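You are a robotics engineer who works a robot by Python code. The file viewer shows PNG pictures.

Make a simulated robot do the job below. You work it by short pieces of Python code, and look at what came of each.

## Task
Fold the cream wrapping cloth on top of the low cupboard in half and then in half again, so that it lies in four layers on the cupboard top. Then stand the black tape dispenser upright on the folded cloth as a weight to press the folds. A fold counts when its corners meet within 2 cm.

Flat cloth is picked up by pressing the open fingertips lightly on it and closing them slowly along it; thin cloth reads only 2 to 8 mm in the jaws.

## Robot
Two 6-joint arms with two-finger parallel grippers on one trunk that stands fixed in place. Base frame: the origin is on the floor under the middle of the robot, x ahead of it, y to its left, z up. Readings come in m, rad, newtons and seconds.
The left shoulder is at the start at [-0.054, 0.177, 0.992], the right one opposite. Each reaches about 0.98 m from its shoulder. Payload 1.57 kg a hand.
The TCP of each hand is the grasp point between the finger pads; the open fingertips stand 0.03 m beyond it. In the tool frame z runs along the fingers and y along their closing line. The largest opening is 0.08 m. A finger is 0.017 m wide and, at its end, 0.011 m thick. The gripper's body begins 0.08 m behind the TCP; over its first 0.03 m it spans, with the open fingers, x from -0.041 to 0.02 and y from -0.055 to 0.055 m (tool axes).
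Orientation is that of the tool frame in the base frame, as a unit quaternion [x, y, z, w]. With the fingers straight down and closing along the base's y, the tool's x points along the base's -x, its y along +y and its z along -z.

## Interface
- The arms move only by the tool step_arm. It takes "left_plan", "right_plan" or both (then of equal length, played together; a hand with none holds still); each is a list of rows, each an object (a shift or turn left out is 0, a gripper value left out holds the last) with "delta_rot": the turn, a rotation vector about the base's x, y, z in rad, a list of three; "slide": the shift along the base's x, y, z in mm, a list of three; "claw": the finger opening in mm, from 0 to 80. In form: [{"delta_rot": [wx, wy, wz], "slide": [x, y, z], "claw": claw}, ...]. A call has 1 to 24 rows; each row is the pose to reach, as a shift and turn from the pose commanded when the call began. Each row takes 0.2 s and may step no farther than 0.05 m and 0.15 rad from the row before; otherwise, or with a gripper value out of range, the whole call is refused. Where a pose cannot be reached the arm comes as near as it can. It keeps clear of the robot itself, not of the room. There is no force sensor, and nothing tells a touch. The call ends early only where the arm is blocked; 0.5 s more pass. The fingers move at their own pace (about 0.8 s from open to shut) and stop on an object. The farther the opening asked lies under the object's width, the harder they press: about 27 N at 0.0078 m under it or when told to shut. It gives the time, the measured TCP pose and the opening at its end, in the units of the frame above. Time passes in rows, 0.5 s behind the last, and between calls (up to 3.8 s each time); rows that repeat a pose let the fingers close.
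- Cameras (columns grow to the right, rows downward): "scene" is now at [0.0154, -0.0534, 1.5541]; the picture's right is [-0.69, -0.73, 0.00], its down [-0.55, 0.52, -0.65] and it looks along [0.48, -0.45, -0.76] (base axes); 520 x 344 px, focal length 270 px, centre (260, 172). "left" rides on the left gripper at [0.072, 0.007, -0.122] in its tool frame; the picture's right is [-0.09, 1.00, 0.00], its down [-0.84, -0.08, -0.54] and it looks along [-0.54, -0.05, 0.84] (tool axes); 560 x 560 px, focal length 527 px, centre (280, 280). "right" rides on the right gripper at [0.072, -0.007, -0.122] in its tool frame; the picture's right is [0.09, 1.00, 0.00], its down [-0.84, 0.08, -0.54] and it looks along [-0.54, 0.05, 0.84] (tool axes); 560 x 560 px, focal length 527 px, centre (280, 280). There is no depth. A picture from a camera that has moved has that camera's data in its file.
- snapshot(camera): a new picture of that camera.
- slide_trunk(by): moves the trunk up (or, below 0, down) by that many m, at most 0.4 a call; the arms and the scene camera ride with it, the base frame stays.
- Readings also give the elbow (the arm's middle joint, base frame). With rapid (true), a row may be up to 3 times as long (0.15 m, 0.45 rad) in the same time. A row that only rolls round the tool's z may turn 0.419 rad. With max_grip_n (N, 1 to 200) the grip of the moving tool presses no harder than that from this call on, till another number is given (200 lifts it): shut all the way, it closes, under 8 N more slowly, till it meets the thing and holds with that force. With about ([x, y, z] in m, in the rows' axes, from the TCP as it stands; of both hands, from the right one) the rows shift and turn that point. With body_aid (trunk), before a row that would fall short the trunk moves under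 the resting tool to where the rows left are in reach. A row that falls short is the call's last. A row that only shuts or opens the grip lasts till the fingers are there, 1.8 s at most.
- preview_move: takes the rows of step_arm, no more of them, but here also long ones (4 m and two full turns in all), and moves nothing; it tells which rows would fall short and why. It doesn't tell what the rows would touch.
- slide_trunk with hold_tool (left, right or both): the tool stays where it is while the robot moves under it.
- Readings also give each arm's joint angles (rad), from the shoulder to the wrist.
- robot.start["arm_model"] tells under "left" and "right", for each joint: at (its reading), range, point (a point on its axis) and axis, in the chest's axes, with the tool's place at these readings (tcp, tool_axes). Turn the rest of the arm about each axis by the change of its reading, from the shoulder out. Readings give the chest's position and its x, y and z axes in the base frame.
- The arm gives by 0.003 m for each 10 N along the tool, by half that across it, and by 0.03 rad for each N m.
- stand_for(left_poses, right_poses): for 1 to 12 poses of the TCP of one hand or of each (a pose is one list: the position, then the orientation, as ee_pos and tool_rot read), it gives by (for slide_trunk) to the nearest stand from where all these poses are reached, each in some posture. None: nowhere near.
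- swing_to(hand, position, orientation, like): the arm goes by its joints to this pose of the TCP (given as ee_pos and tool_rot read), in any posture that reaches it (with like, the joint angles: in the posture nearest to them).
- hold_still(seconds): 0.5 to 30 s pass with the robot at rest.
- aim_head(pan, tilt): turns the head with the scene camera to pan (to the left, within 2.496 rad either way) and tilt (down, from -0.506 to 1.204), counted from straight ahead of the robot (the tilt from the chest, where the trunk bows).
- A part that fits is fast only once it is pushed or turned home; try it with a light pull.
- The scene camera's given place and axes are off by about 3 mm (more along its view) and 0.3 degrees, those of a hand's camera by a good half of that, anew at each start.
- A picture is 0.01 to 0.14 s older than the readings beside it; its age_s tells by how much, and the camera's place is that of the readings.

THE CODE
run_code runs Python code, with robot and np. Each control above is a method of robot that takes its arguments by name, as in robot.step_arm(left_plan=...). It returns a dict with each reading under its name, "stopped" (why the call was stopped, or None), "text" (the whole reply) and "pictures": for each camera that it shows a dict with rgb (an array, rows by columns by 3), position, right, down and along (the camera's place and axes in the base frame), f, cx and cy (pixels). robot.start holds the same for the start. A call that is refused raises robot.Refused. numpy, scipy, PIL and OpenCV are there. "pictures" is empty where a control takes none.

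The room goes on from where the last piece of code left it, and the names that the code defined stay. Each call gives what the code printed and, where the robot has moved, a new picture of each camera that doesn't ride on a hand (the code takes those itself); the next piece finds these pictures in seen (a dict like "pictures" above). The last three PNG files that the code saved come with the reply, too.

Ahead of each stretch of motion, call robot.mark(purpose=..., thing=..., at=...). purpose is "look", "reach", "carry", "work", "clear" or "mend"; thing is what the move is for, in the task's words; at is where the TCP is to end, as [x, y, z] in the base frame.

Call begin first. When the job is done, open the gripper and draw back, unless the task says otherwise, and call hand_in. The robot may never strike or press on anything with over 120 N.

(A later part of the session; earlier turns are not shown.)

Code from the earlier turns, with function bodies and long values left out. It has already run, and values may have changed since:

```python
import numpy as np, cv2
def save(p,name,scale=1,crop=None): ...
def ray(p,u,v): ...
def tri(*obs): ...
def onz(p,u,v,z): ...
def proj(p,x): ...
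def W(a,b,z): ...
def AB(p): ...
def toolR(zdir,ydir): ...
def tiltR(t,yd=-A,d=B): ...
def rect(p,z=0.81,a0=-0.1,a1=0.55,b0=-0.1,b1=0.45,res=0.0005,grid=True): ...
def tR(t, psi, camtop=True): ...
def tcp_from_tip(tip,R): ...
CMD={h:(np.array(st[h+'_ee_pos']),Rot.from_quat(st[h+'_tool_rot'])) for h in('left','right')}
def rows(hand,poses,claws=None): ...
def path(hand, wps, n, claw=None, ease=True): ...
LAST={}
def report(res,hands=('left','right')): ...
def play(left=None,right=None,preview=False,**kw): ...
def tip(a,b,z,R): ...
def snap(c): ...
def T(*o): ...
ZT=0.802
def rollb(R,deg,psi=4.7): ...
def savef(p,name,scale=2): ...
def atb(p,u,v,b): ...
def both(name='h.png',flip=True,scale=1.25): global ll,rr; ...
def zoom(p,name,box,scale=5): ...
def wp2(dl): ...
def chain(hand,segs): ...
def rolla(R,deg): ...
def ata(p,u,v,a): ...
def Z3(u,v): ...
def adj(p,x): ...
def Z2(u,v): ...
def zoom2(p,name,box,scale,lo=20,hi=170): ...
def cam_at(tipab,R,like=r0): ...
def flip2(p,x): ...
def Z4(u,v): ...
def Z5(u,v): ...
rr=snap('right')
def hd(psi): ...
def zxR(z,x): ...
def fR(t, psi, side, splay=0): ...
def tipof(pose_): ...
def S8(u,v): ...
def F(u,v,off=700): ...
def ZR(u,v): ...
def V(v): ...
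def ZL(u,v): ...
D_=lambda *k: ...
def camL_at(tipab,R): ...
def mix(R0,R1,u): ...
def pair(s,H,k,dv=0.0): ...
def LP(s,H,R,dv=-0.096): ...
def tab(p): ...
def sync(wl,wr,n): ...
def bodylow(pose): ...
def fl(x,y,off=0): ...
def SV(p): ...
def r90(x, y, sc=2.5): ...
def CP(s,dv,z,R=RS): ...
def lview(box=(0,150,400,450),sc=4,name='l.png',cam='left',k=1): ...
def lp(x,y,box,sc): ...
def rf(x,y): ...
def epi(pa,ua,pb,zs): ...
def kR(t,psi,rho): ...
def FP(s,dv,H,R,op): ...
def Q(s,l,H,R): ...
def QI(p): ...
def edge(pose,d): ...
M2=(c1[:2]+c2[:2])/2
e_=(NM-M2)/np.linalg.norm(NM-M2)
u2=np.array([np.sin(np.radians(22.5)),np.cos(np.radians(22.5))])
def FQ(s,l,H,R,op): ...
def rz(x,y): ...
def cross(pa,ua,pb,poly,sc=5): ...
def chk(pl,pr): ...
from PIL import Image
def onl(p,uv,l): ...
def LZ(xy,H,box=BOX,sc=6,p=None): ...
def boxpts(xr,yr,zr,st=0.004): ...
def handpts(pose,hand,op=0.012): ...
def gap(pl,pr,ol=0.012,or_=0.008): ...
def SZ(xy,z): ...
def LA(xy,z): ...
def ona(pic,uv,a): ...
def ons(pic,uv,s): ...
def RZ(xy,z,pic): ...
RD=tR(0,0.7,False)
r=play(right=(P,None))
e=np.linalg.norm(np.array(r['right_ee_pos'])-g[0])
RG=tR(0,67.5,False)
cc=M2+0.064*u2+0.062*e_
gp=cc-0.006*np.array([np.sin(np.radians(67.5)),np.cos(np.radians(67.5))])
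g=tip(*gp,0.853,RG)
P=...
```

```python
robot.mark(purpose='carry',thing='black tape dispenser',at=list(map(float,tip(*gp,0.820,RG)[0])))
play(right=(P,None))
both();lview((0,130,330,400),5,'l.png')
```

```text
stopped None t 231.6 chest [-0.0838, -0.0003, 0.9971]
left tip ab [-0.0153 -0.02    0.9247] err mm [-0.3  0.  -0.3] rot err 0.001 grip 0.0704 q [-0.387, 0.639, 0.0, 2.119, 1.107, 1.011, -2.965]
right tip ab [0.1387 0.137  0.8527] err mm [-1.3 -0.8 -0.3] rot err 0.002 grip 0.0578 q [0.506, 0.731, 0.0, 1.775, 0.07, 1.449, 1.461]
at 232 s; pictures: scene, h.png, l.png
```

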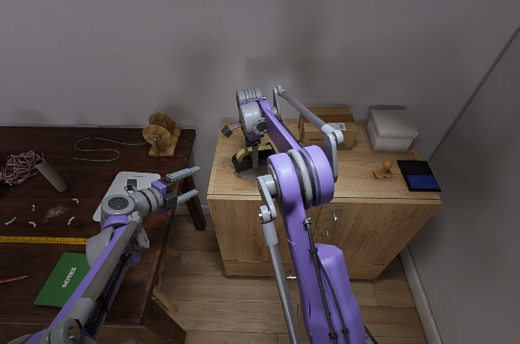

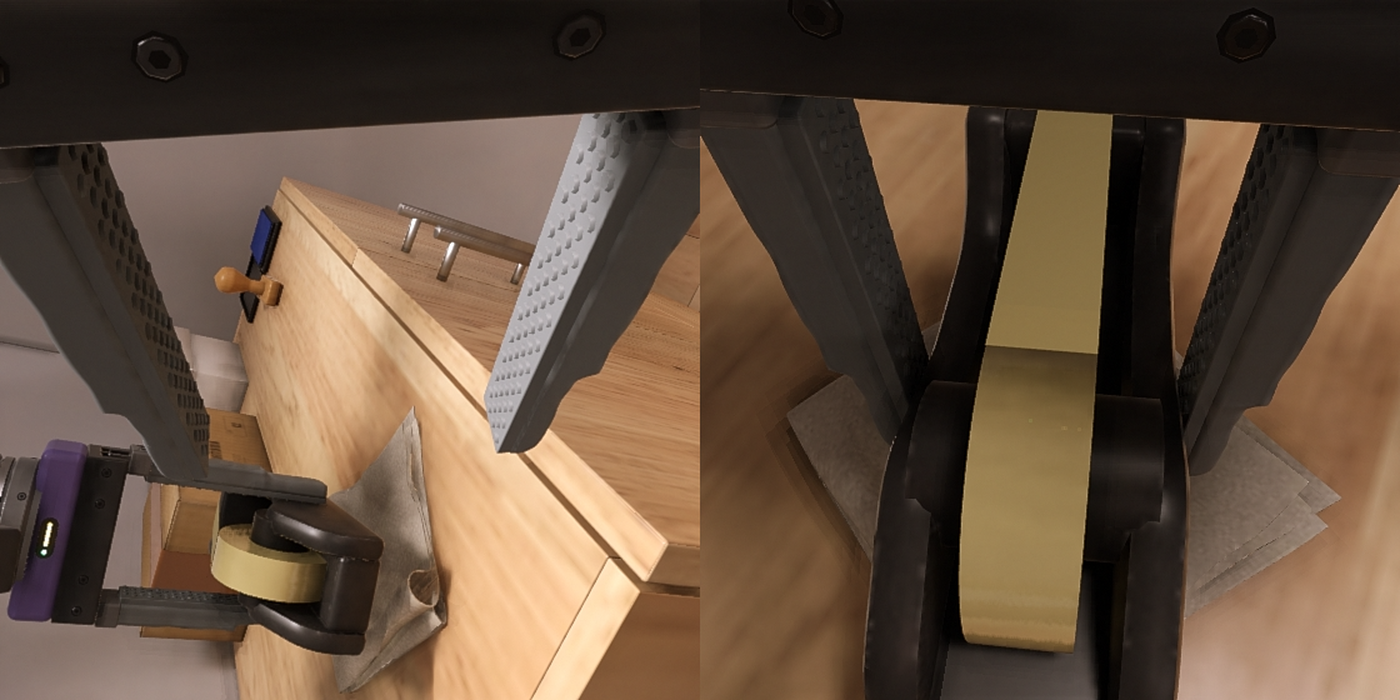

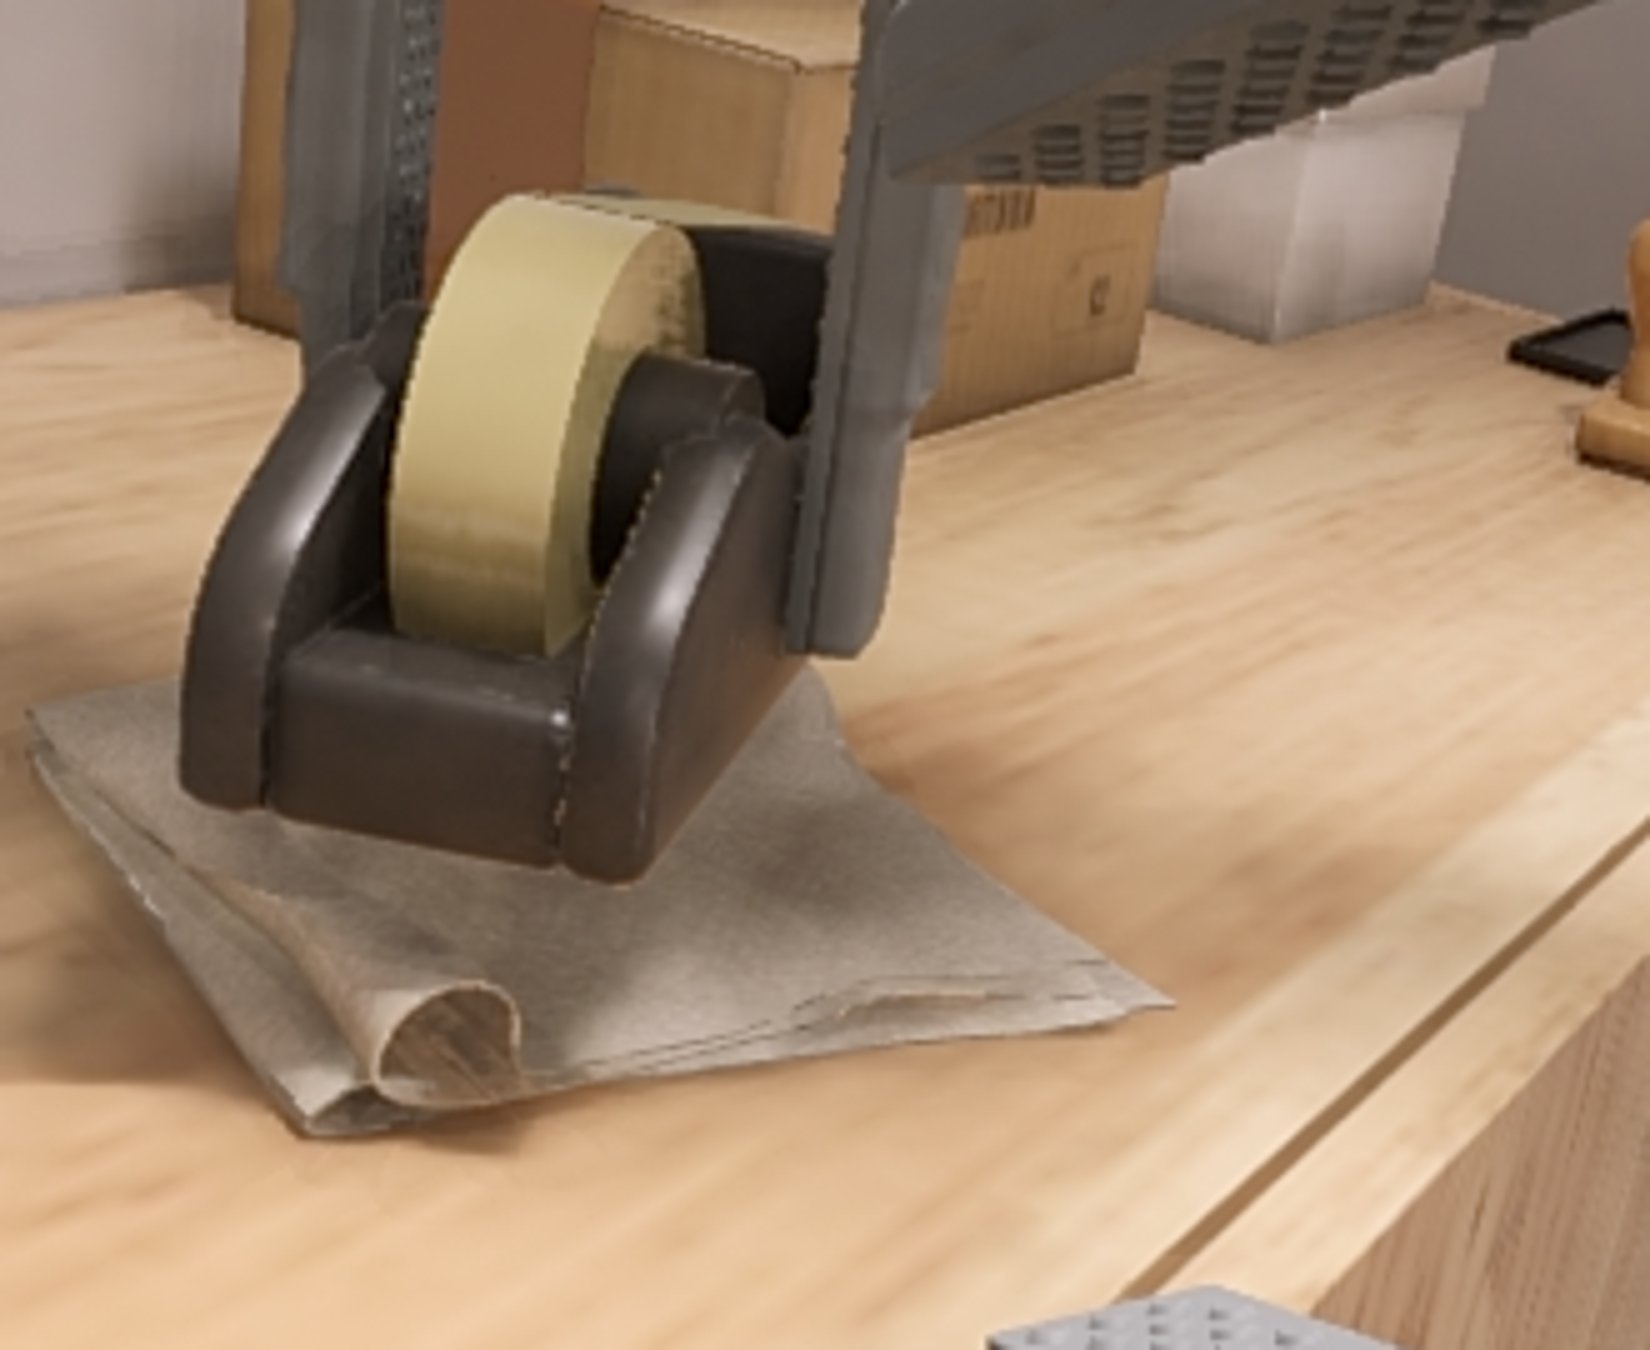

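```python
rrR=rr
pts={}
for nm,xy,H in[('apex',(788,414),0.008),('c1',(1340,498),0.002),('c2',(1328,525),0.001),('c top',(1311,481),0.006),('c4',(1309,512),0.004)]:
    pts[nm]=AB(onz(rrR,*fl(*xy,700),ZT+H));print(nm,pts[nm].round(4),QI(pts[nm]))
mid=(pts['apex']+(pts['c1']+pts['c2'])/2)/2;print('mid',mid.round(4),'aim',cc)
g=tip(gp[0]+0.001,gp[1]+0.0005,0.8205,RG)
robot.mark(purpose='carry',thing='black tape dispenser',at=list(map(float,g[0])))
if np.linalg.norm(mid[:2]-cc)<0.008:
    P,C=chain('right',[([tip(gp[0]+0.001,gp[1]+0.0005,0.836,RG)],3,None),([g],6,None)])
    play(right=(P,None))
    both();lview((0,130,330,400),5,'l.png')
```

```text
apex [0.1217 0.2264 0.81  ] [0.1277 0.1175 0.008 ]
c1 [0.1815 0.0565 0.804 ] [ 0.0088 -0.0038  0.002 ]
c2 [0.1716 0.0573 0.803 ] [0.0046 0.0058 0.001 ]
c top [0.1806 0.0669 0.808 ] [0.0175 0.0011 0.006 ]
c4 [0.1715 0.0643 0.806 ] [0.0106 0.0086 0.004 ]
mid [0.1492 0.1417 0.8068] aim [0.14553669 0.14011862]
stopped None t 233.9 chest [-0.0837, -0.0004, 0.997]
left tip ab [-0.015 -0.021  0.925] err mm [-0. -1. -0.] rot err 0.001 grip 0.0704 q [-0.387, 0.639, 0.0, 2.119, 1.107, 1.011, -2.965]
right tip ab [0.1411 0.1385 0.8196] err mm [ 0.1  0.2 -0.9] rot err 0.003 grip 0.058 q [0.506, 0.77, 0.0, 1.85, 0.068, 1.449, 1.461]
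at 234 s; pictures: scene, h.png, l.png
```

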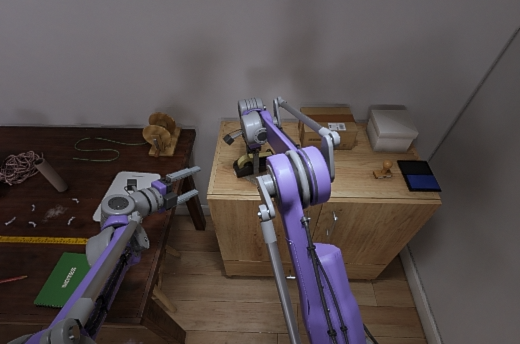

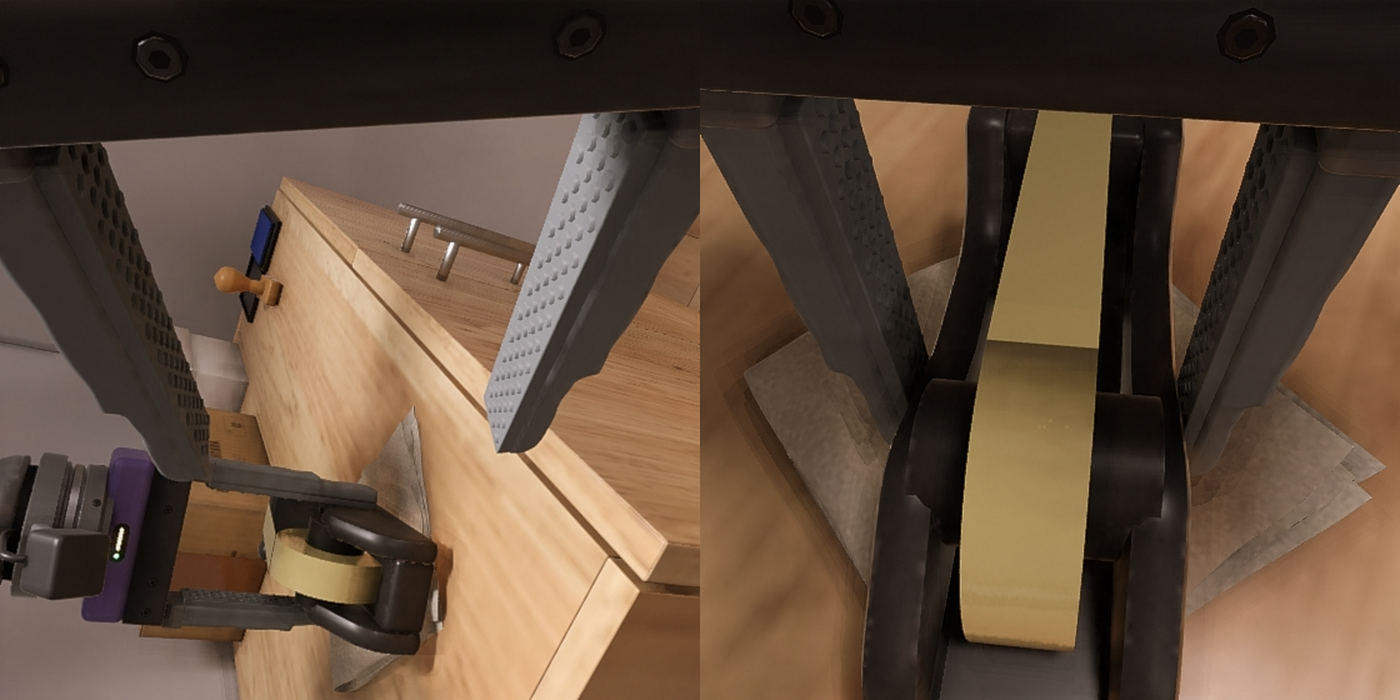

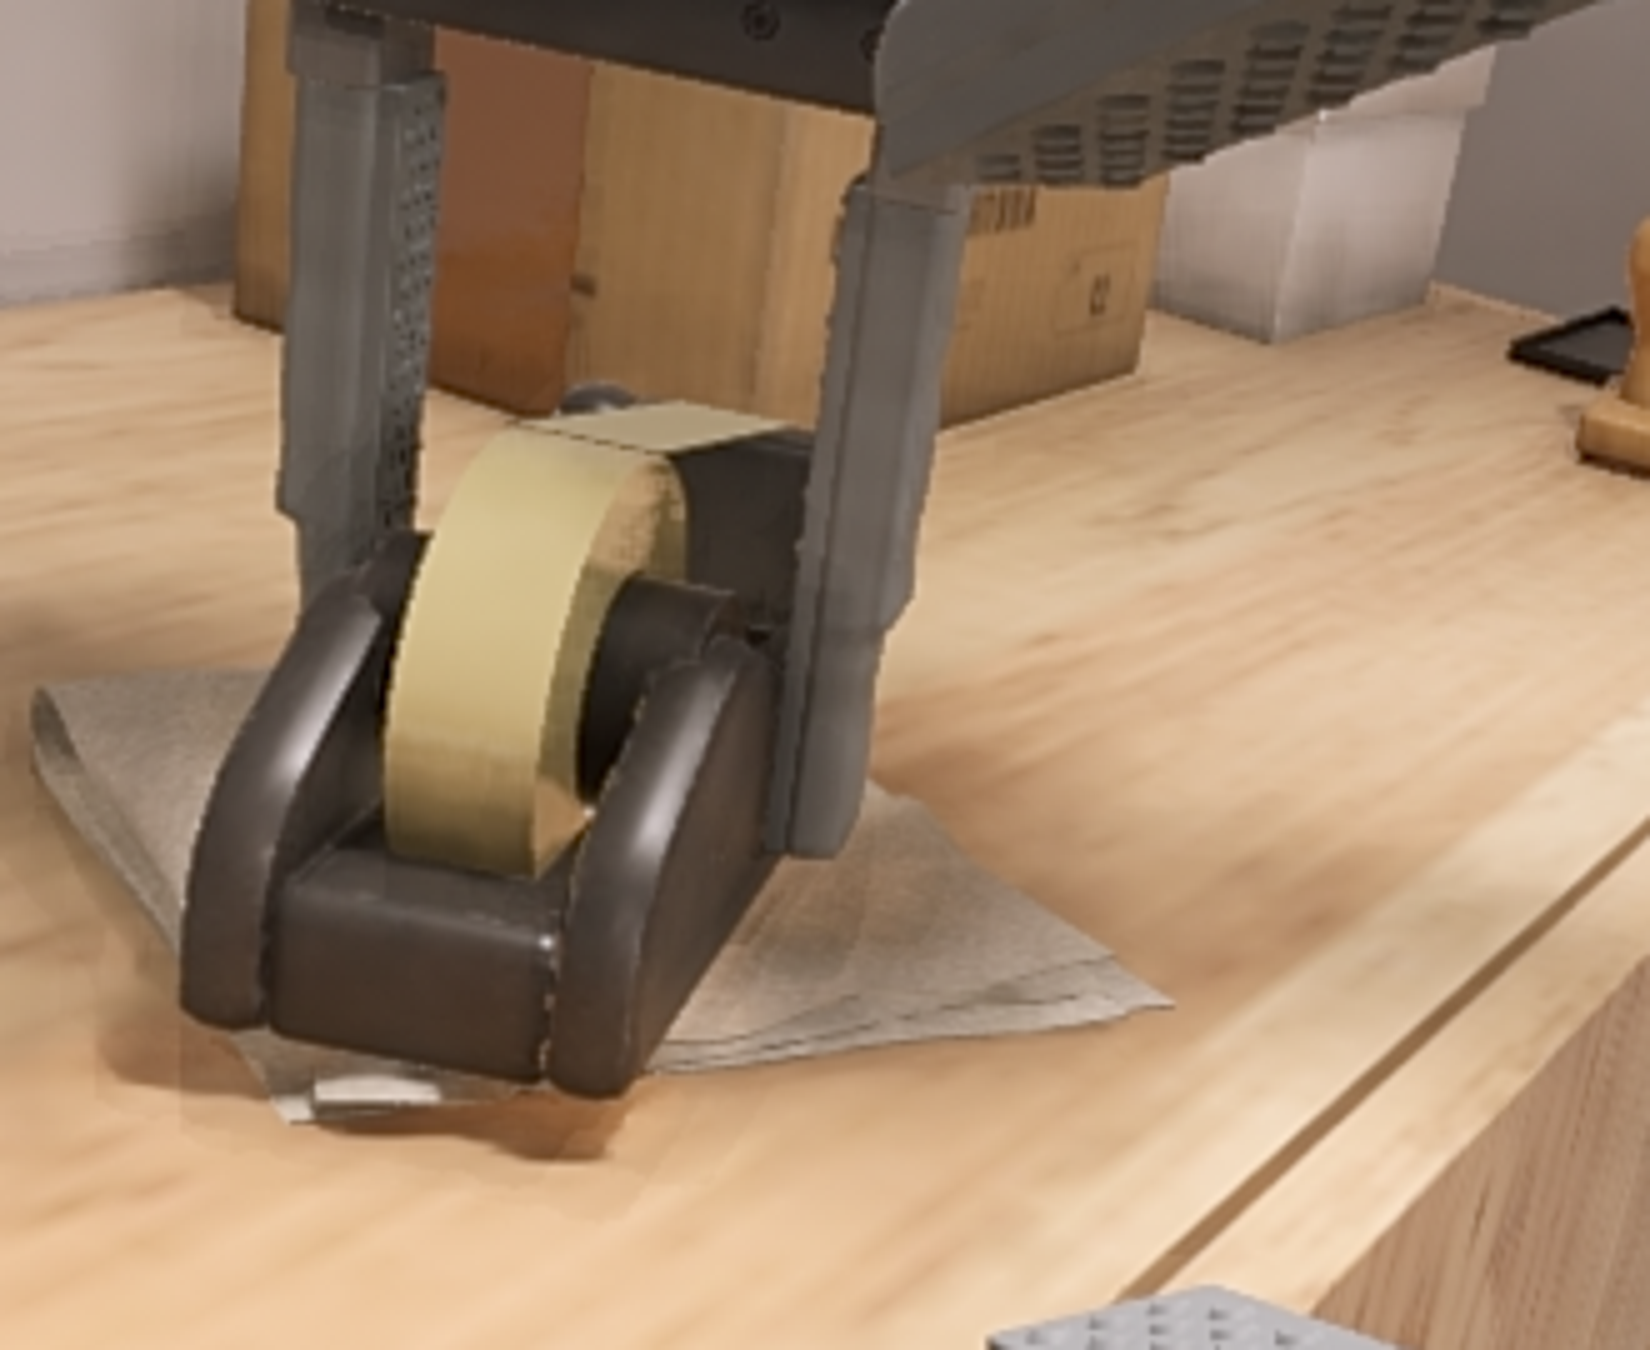

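```python
g=tip(gp[0]+0.001,gp[1]+0.0005,0.8180,RG)
play(right=path('right',[g],2))
both();lview((20,300,160,380),11,'l.png')
```

```text
stopped None t 234.6 chest [-0.0839, -0.0002, 0.9971]
left tip ab [-0.015  -0.0212  0.9253] err mm [-0.  -1.2  0.3] rot err 0.001 grip 0.0704 q [-0.387, 0.639, 0.0, 2.119, 1.107, 1.011, -2.965]
right tip ab [0.1412 0.1378 0.8184] err mm [ 0.1 -0.5  0.4] rot err 0.007 grip 0.0579 q [0.504, 0.773, 0.0, 1.854, 0.065, 1.449, 1.464]
at 235 s; pictures: scene, h.png, l.png
```

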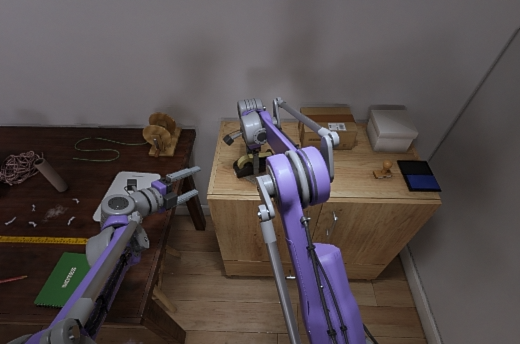

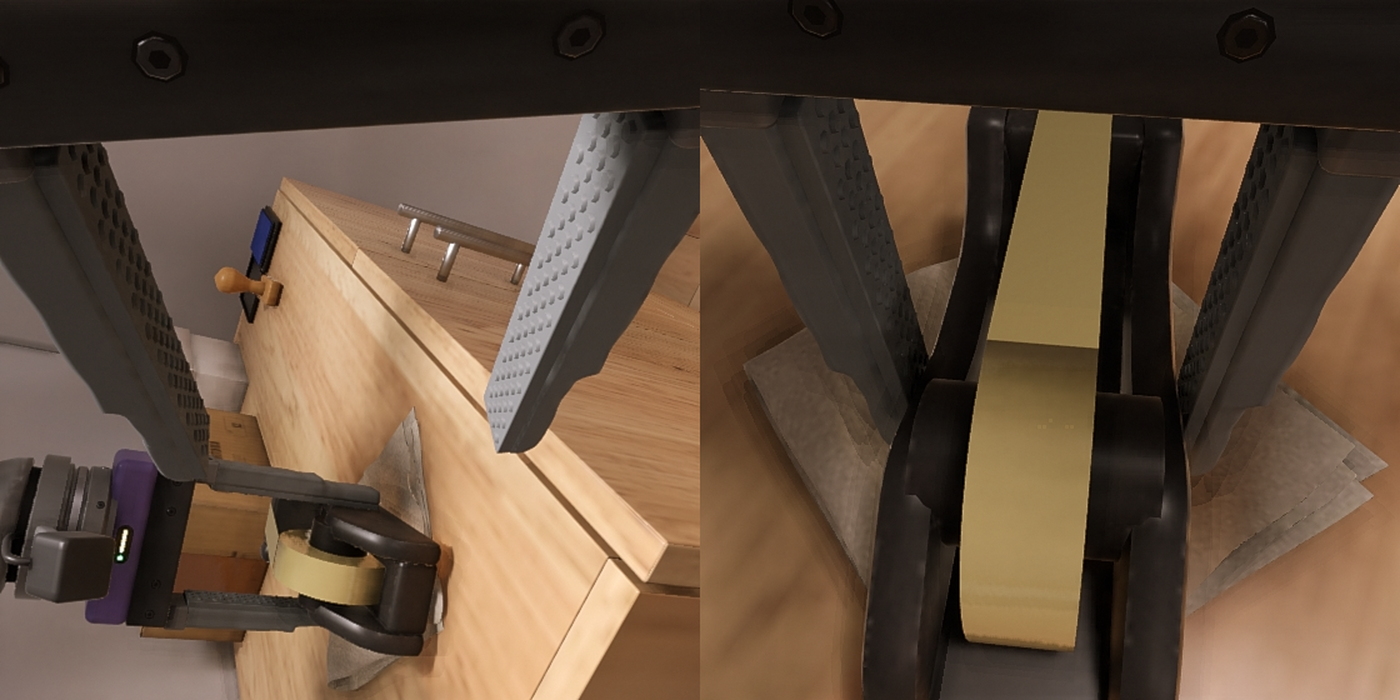

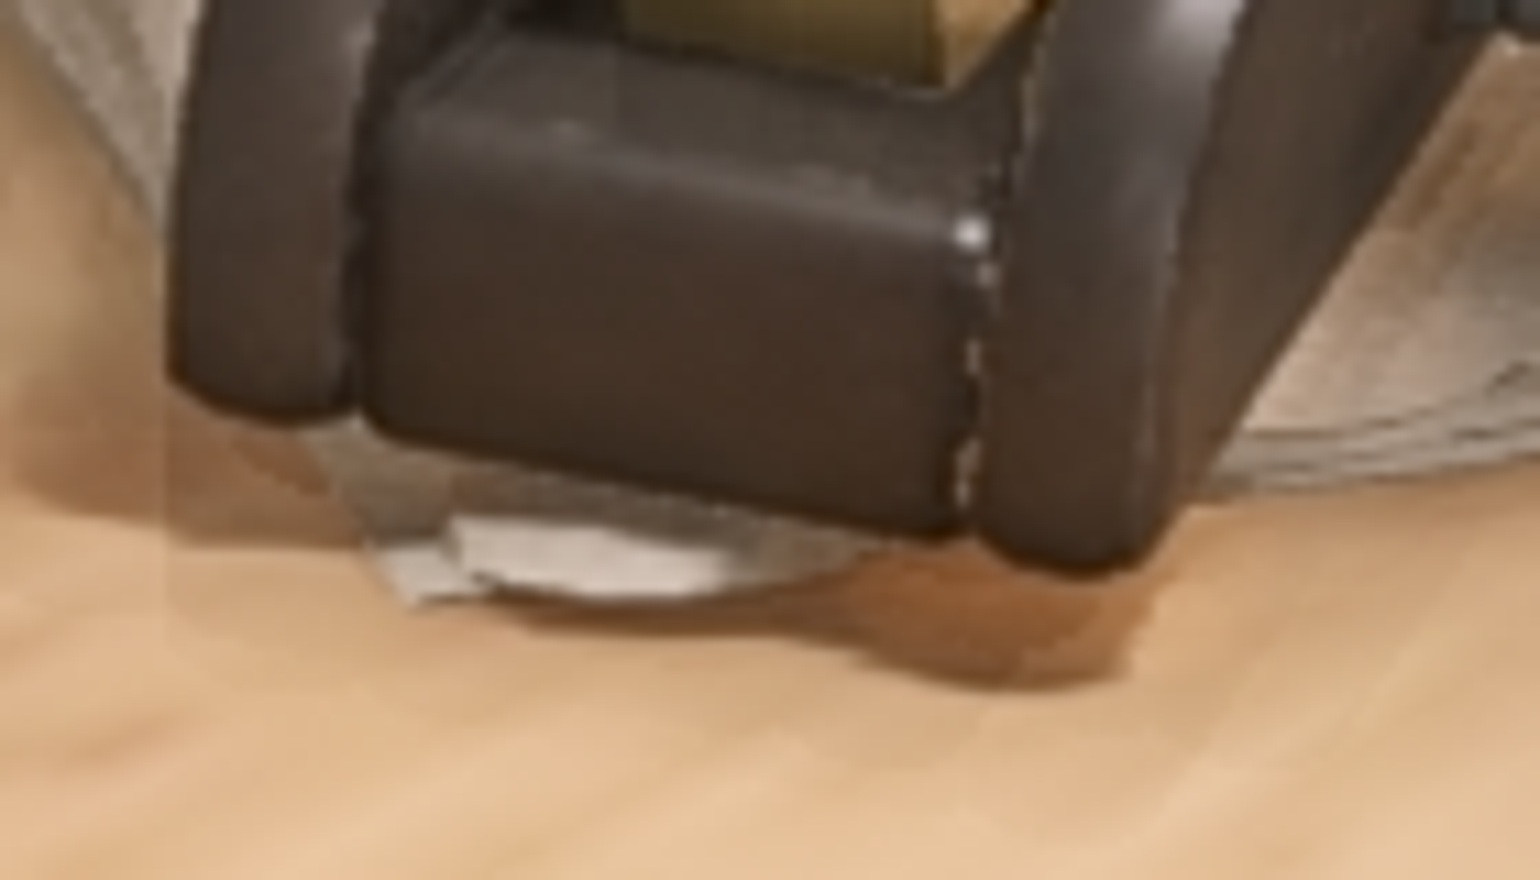

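```python
g0=CMD['right']
gf=tip(0.175,0.01,0.965,tR(0,25,False))
robot.mark(purpose='clear',thing='black tape dispenser',at=list(map(float,gf[0])))
play(right=([g0],[78]))
print(LAST['r']['right_grip_width'])
if LAST['r']['right_grip_width']>0.072:
    P,C=chain('right',[([tip(gp[0]+0.001,gp[1]+0.0005,0.86,RG),tip(gp[0]+0.001,gp[1]-0.002,0.905,RG),tip(0.152,0.095,0.945,tR(0,54,False)),gf],14,None)])
    print(min(gap(CMD['left'],q,0.07,0.078) for q in P))
    play(right=(P,None))
both();lview((0,130,330,400),5,'l.png')
```

```text
stopped None t 235.5 chest [-0.084, -0.0001, 0.9971]
left tip ab [-0.015  -0.0213  0.9253] err mm [-0.  -1.4  0.2] rot err 0.003 grip 0.0704 q [-0.387, 0.639, 0.0, 2.119, 1.107, 1.011, -2.965]
right tip ab [0.1413 0.138  0.8165] err mm [ 0.3 -0.3 -1.5] rot err 0.003 grip 0.0778 q [0.506, 0.771, 0.0, 1.859, 0.07, 1.447, 1.463]
0.0778
0.097
stopped None t 238.8 chest [-0.084, -0.0001, 0.997]
left tip ab [-0.015  -0.0213  0.9254] err mm [-0.  -1.4  0.3] rot err 0.003 grip 0.0704 q [-0.387, 0.639, 0.0, 2.119, 1.107, 1.011, -2.965]
right tip ab [0.1749 0.0093 0.9654] err mm [-0.2 -0.6  0.4] rot err 0.005 grip 0.0778 q [0.517, 0.237, 0.0, 1.723, 0.07, 1.45, 0.71]
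at 239 s; pictures: scene, h.png, l.png
```

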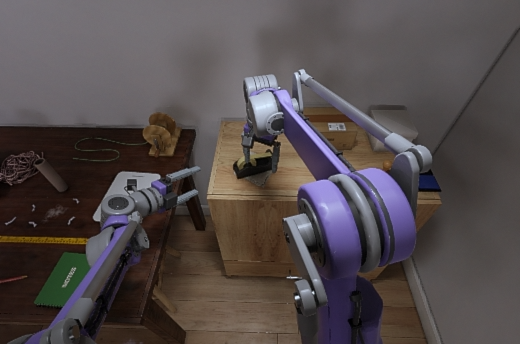

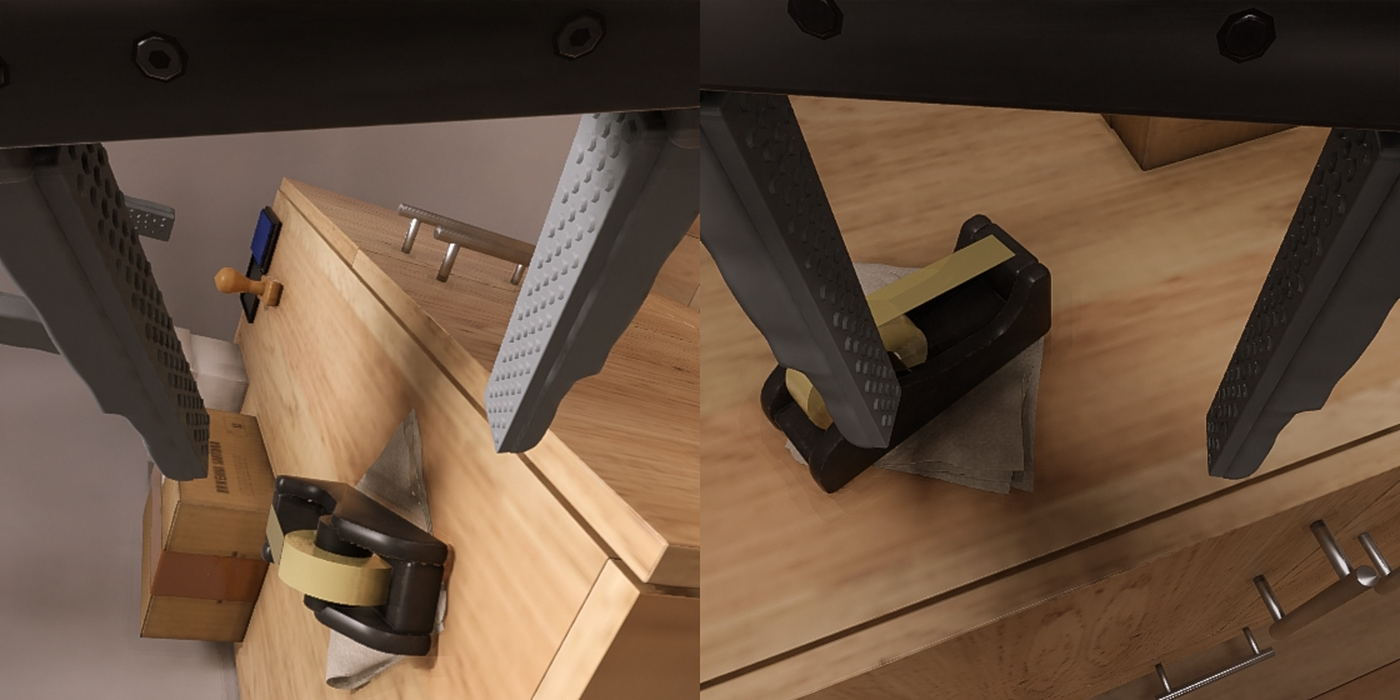

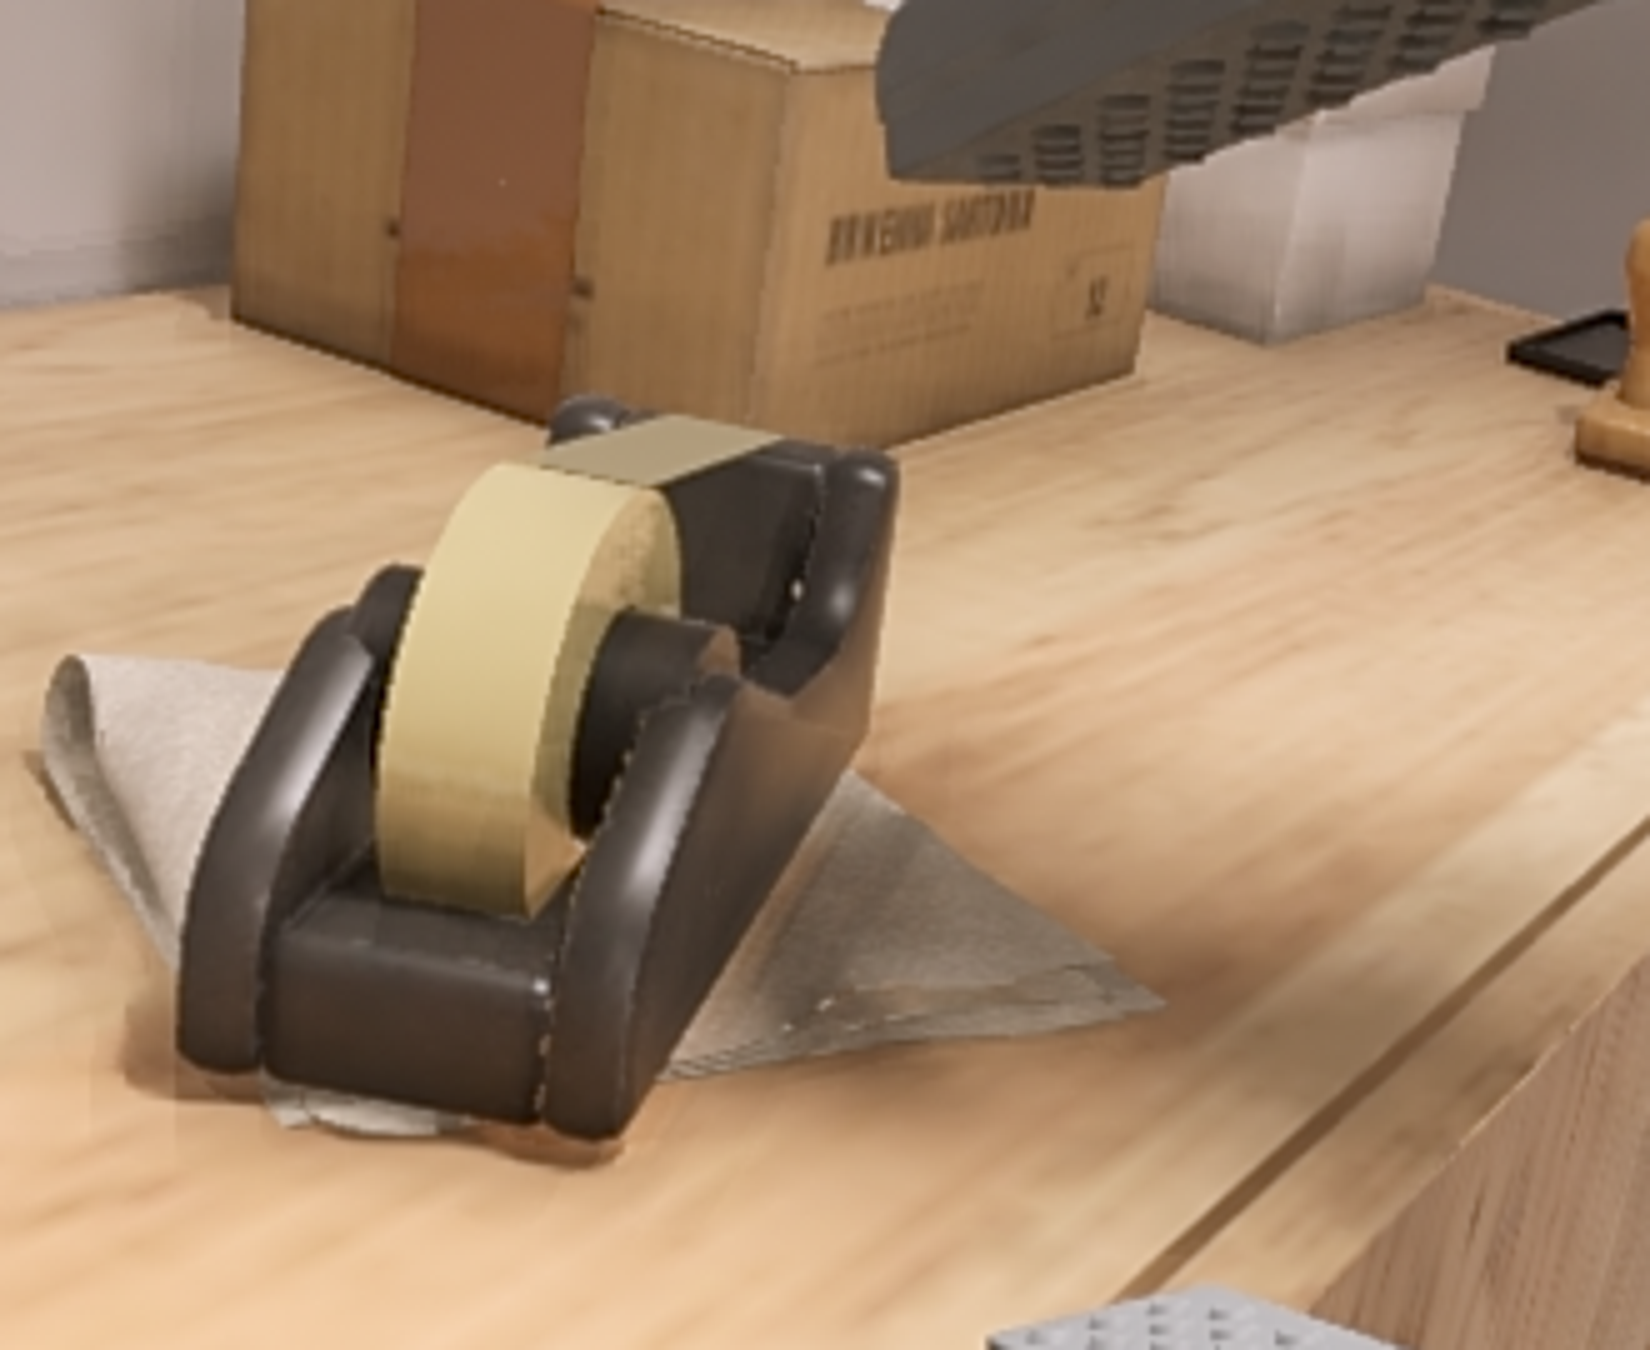

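```python
rrS=rr;llS=ll
zoom2('right','r.png',(30,150,300,420),5,lo=0,hi=150)
lview((20,300,160,380),11,'l.png')
sc=snap('scene')
Image.fromarray(np.vstack([robot.start['pictures']['scene']['rgb'],sc['rgb']])).resize((1040,1376),Image.LANCZOS).save('s.png')
```

```text
at 239 s; pictures: r.png, l.png, s.png
```

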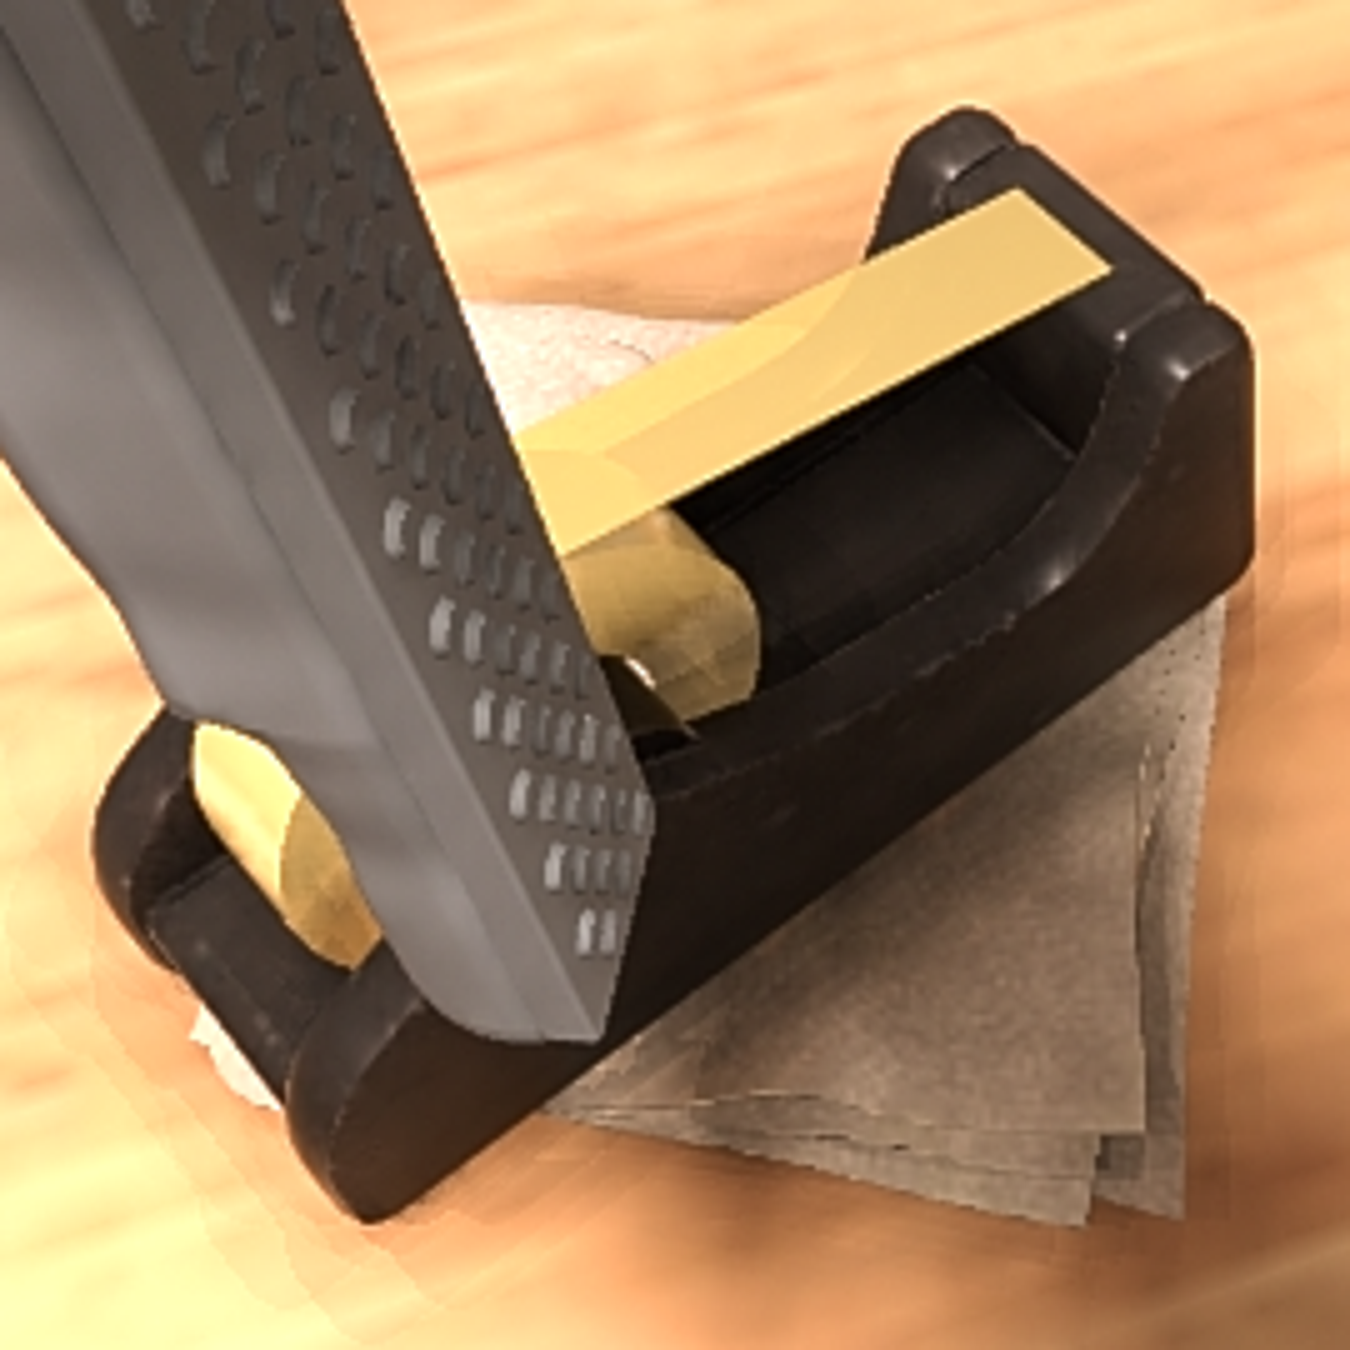

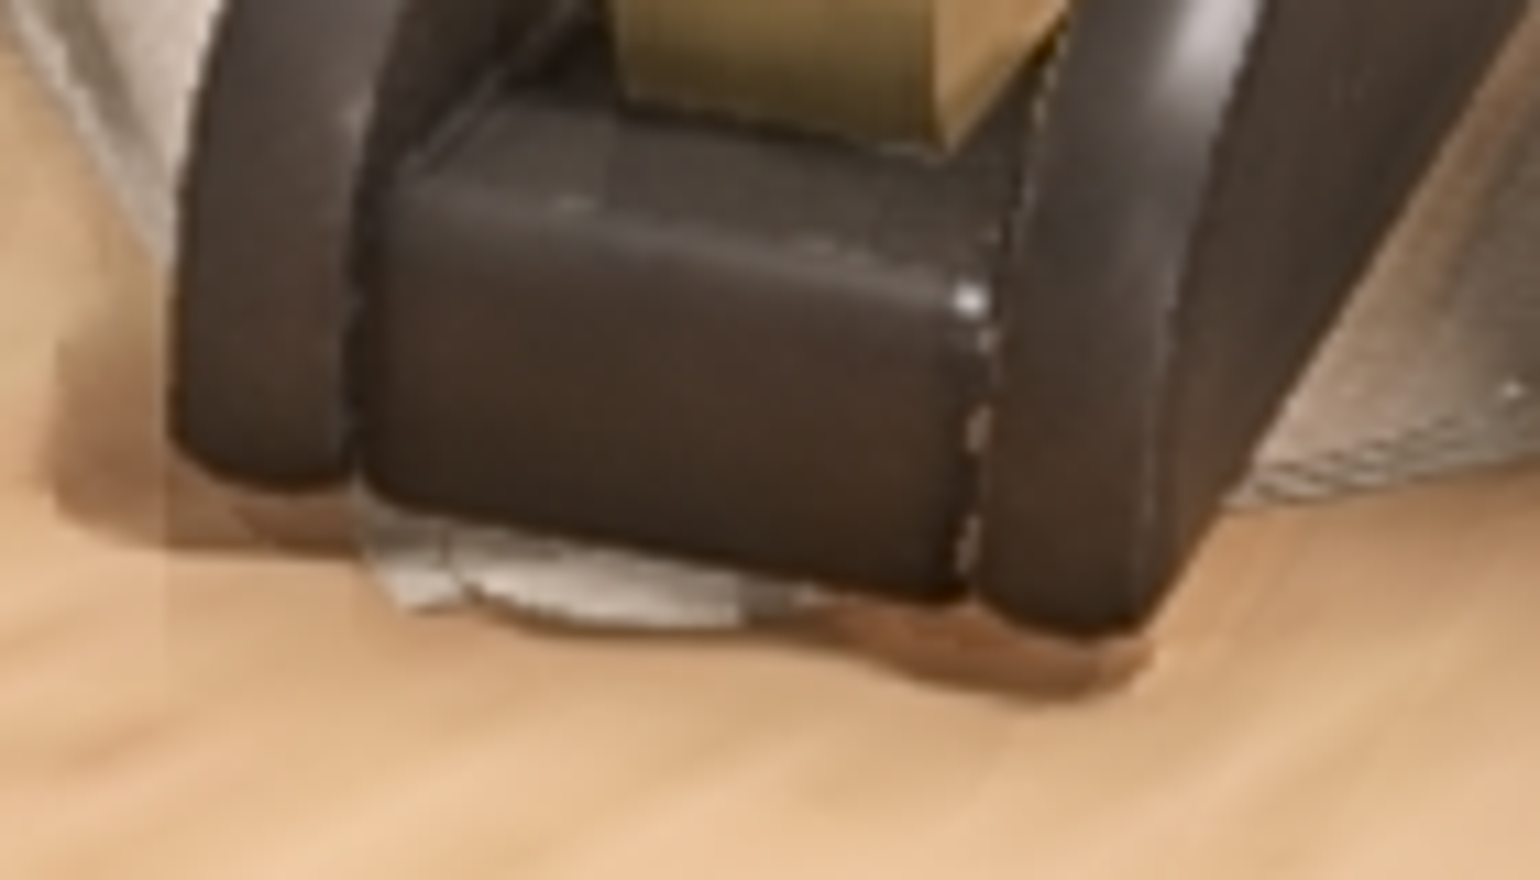

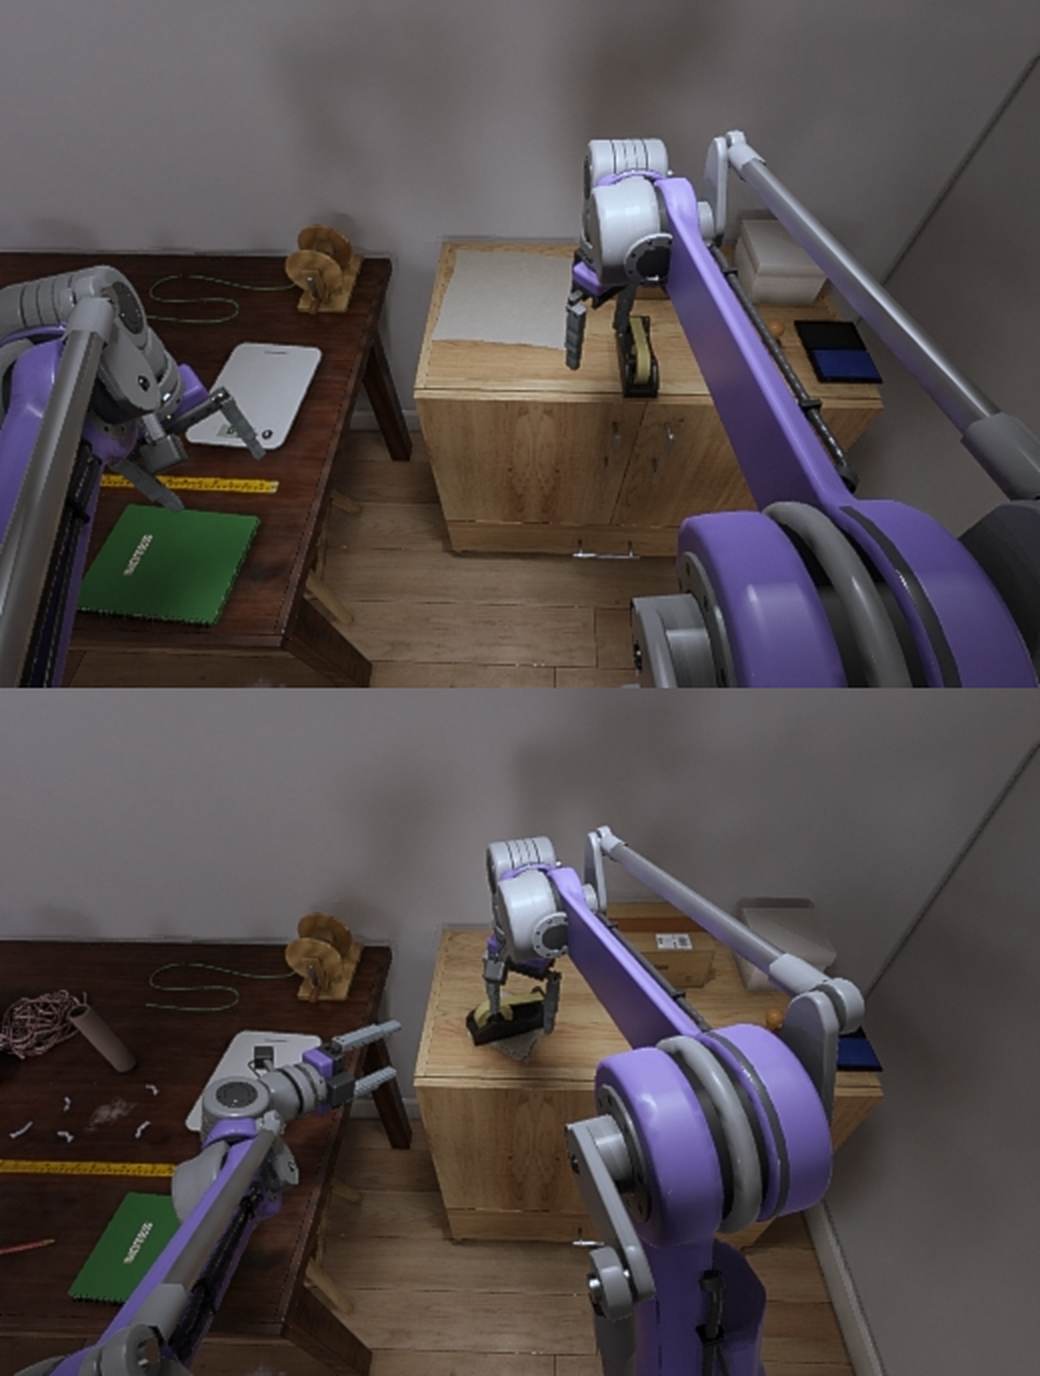

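```python
def R5(xy): return rf(30+xy[0]/5,150+xy[1]/5)
cs=[AB(onz(rrS,*R5(xy),ZT+H)) for xy,H in[((1143,1131),0.005),((1092,1178),0.003),((1085,1225),0.001),((1185,1218),0.0)]]
print(np.round(cs,4));print('max corner gap',max(np.linalg.norm(a-b) for a in cs for b in cs).round(4))
B8=(20,300,160,380)
nm=AB(onz(llS,*lp(405,610,B8,11),0.803));fm=AB(onz(llS,*lp(465,585,B8,11),0.806));print(nm.round(4),fm.round(4),np.linalg.norm(nm-fm).round(4))
B9=(0,130,330,400)
for n,r_,l_ in[('near base',(372,1222),(605,1138)),('tape end R',(1110,268),(783,440)),('tape end L',(1020,190),(675,415))]:
    print(n,T((rrS,*R5(r_)),(llS,*lp(*l_,B9,5))))
a=rect(rrS,z=0.805,a0=0.03,a1=0.29,b0=0.02,b1=0.26,res=0.00025);Image.fromarray(a).save('r.png')
```

```text
[[0.1804 0.067  0.807 ]
 [0.1726 0.064  0.805 ]
 [0.17   0.0592 0.803 ]
 [0.1821 0.0562 0.802 ]]
max corner gap 0.0135
[0.0669 0.1202 0.803 ] [0.0673 0.1165 0.806 ] 0.0048
near base (array([0.0873, 0.0879, 0.8061]), [0.0001, 0.0001])
tape end R (array([0.2086, 0.1581, 0.8595]), [0.0007, 0.0007])
tape end L (array([0.2015, 0.1748, 0.8599]), [0.0004, 0.0004])
at 239 s; pictures: r.png
```

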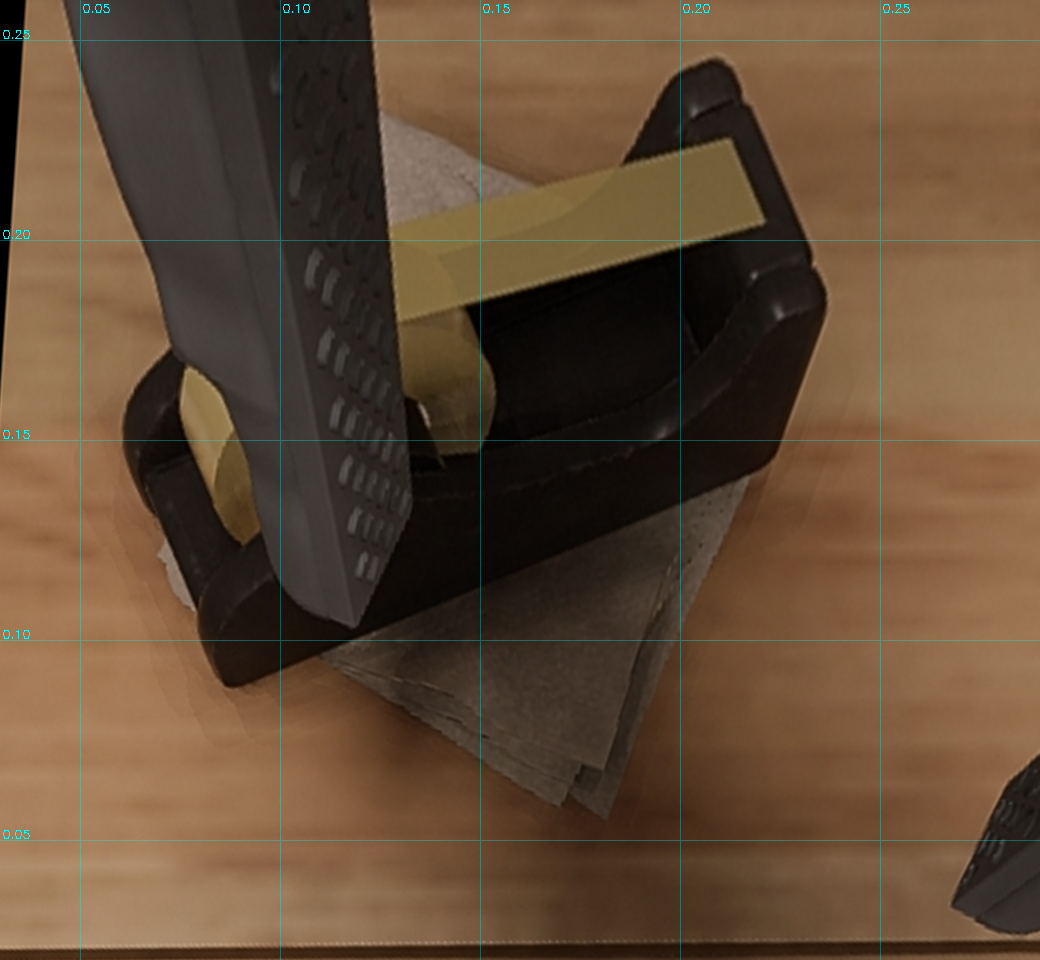

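Request:
hand_in()

```text
Handed in.
```

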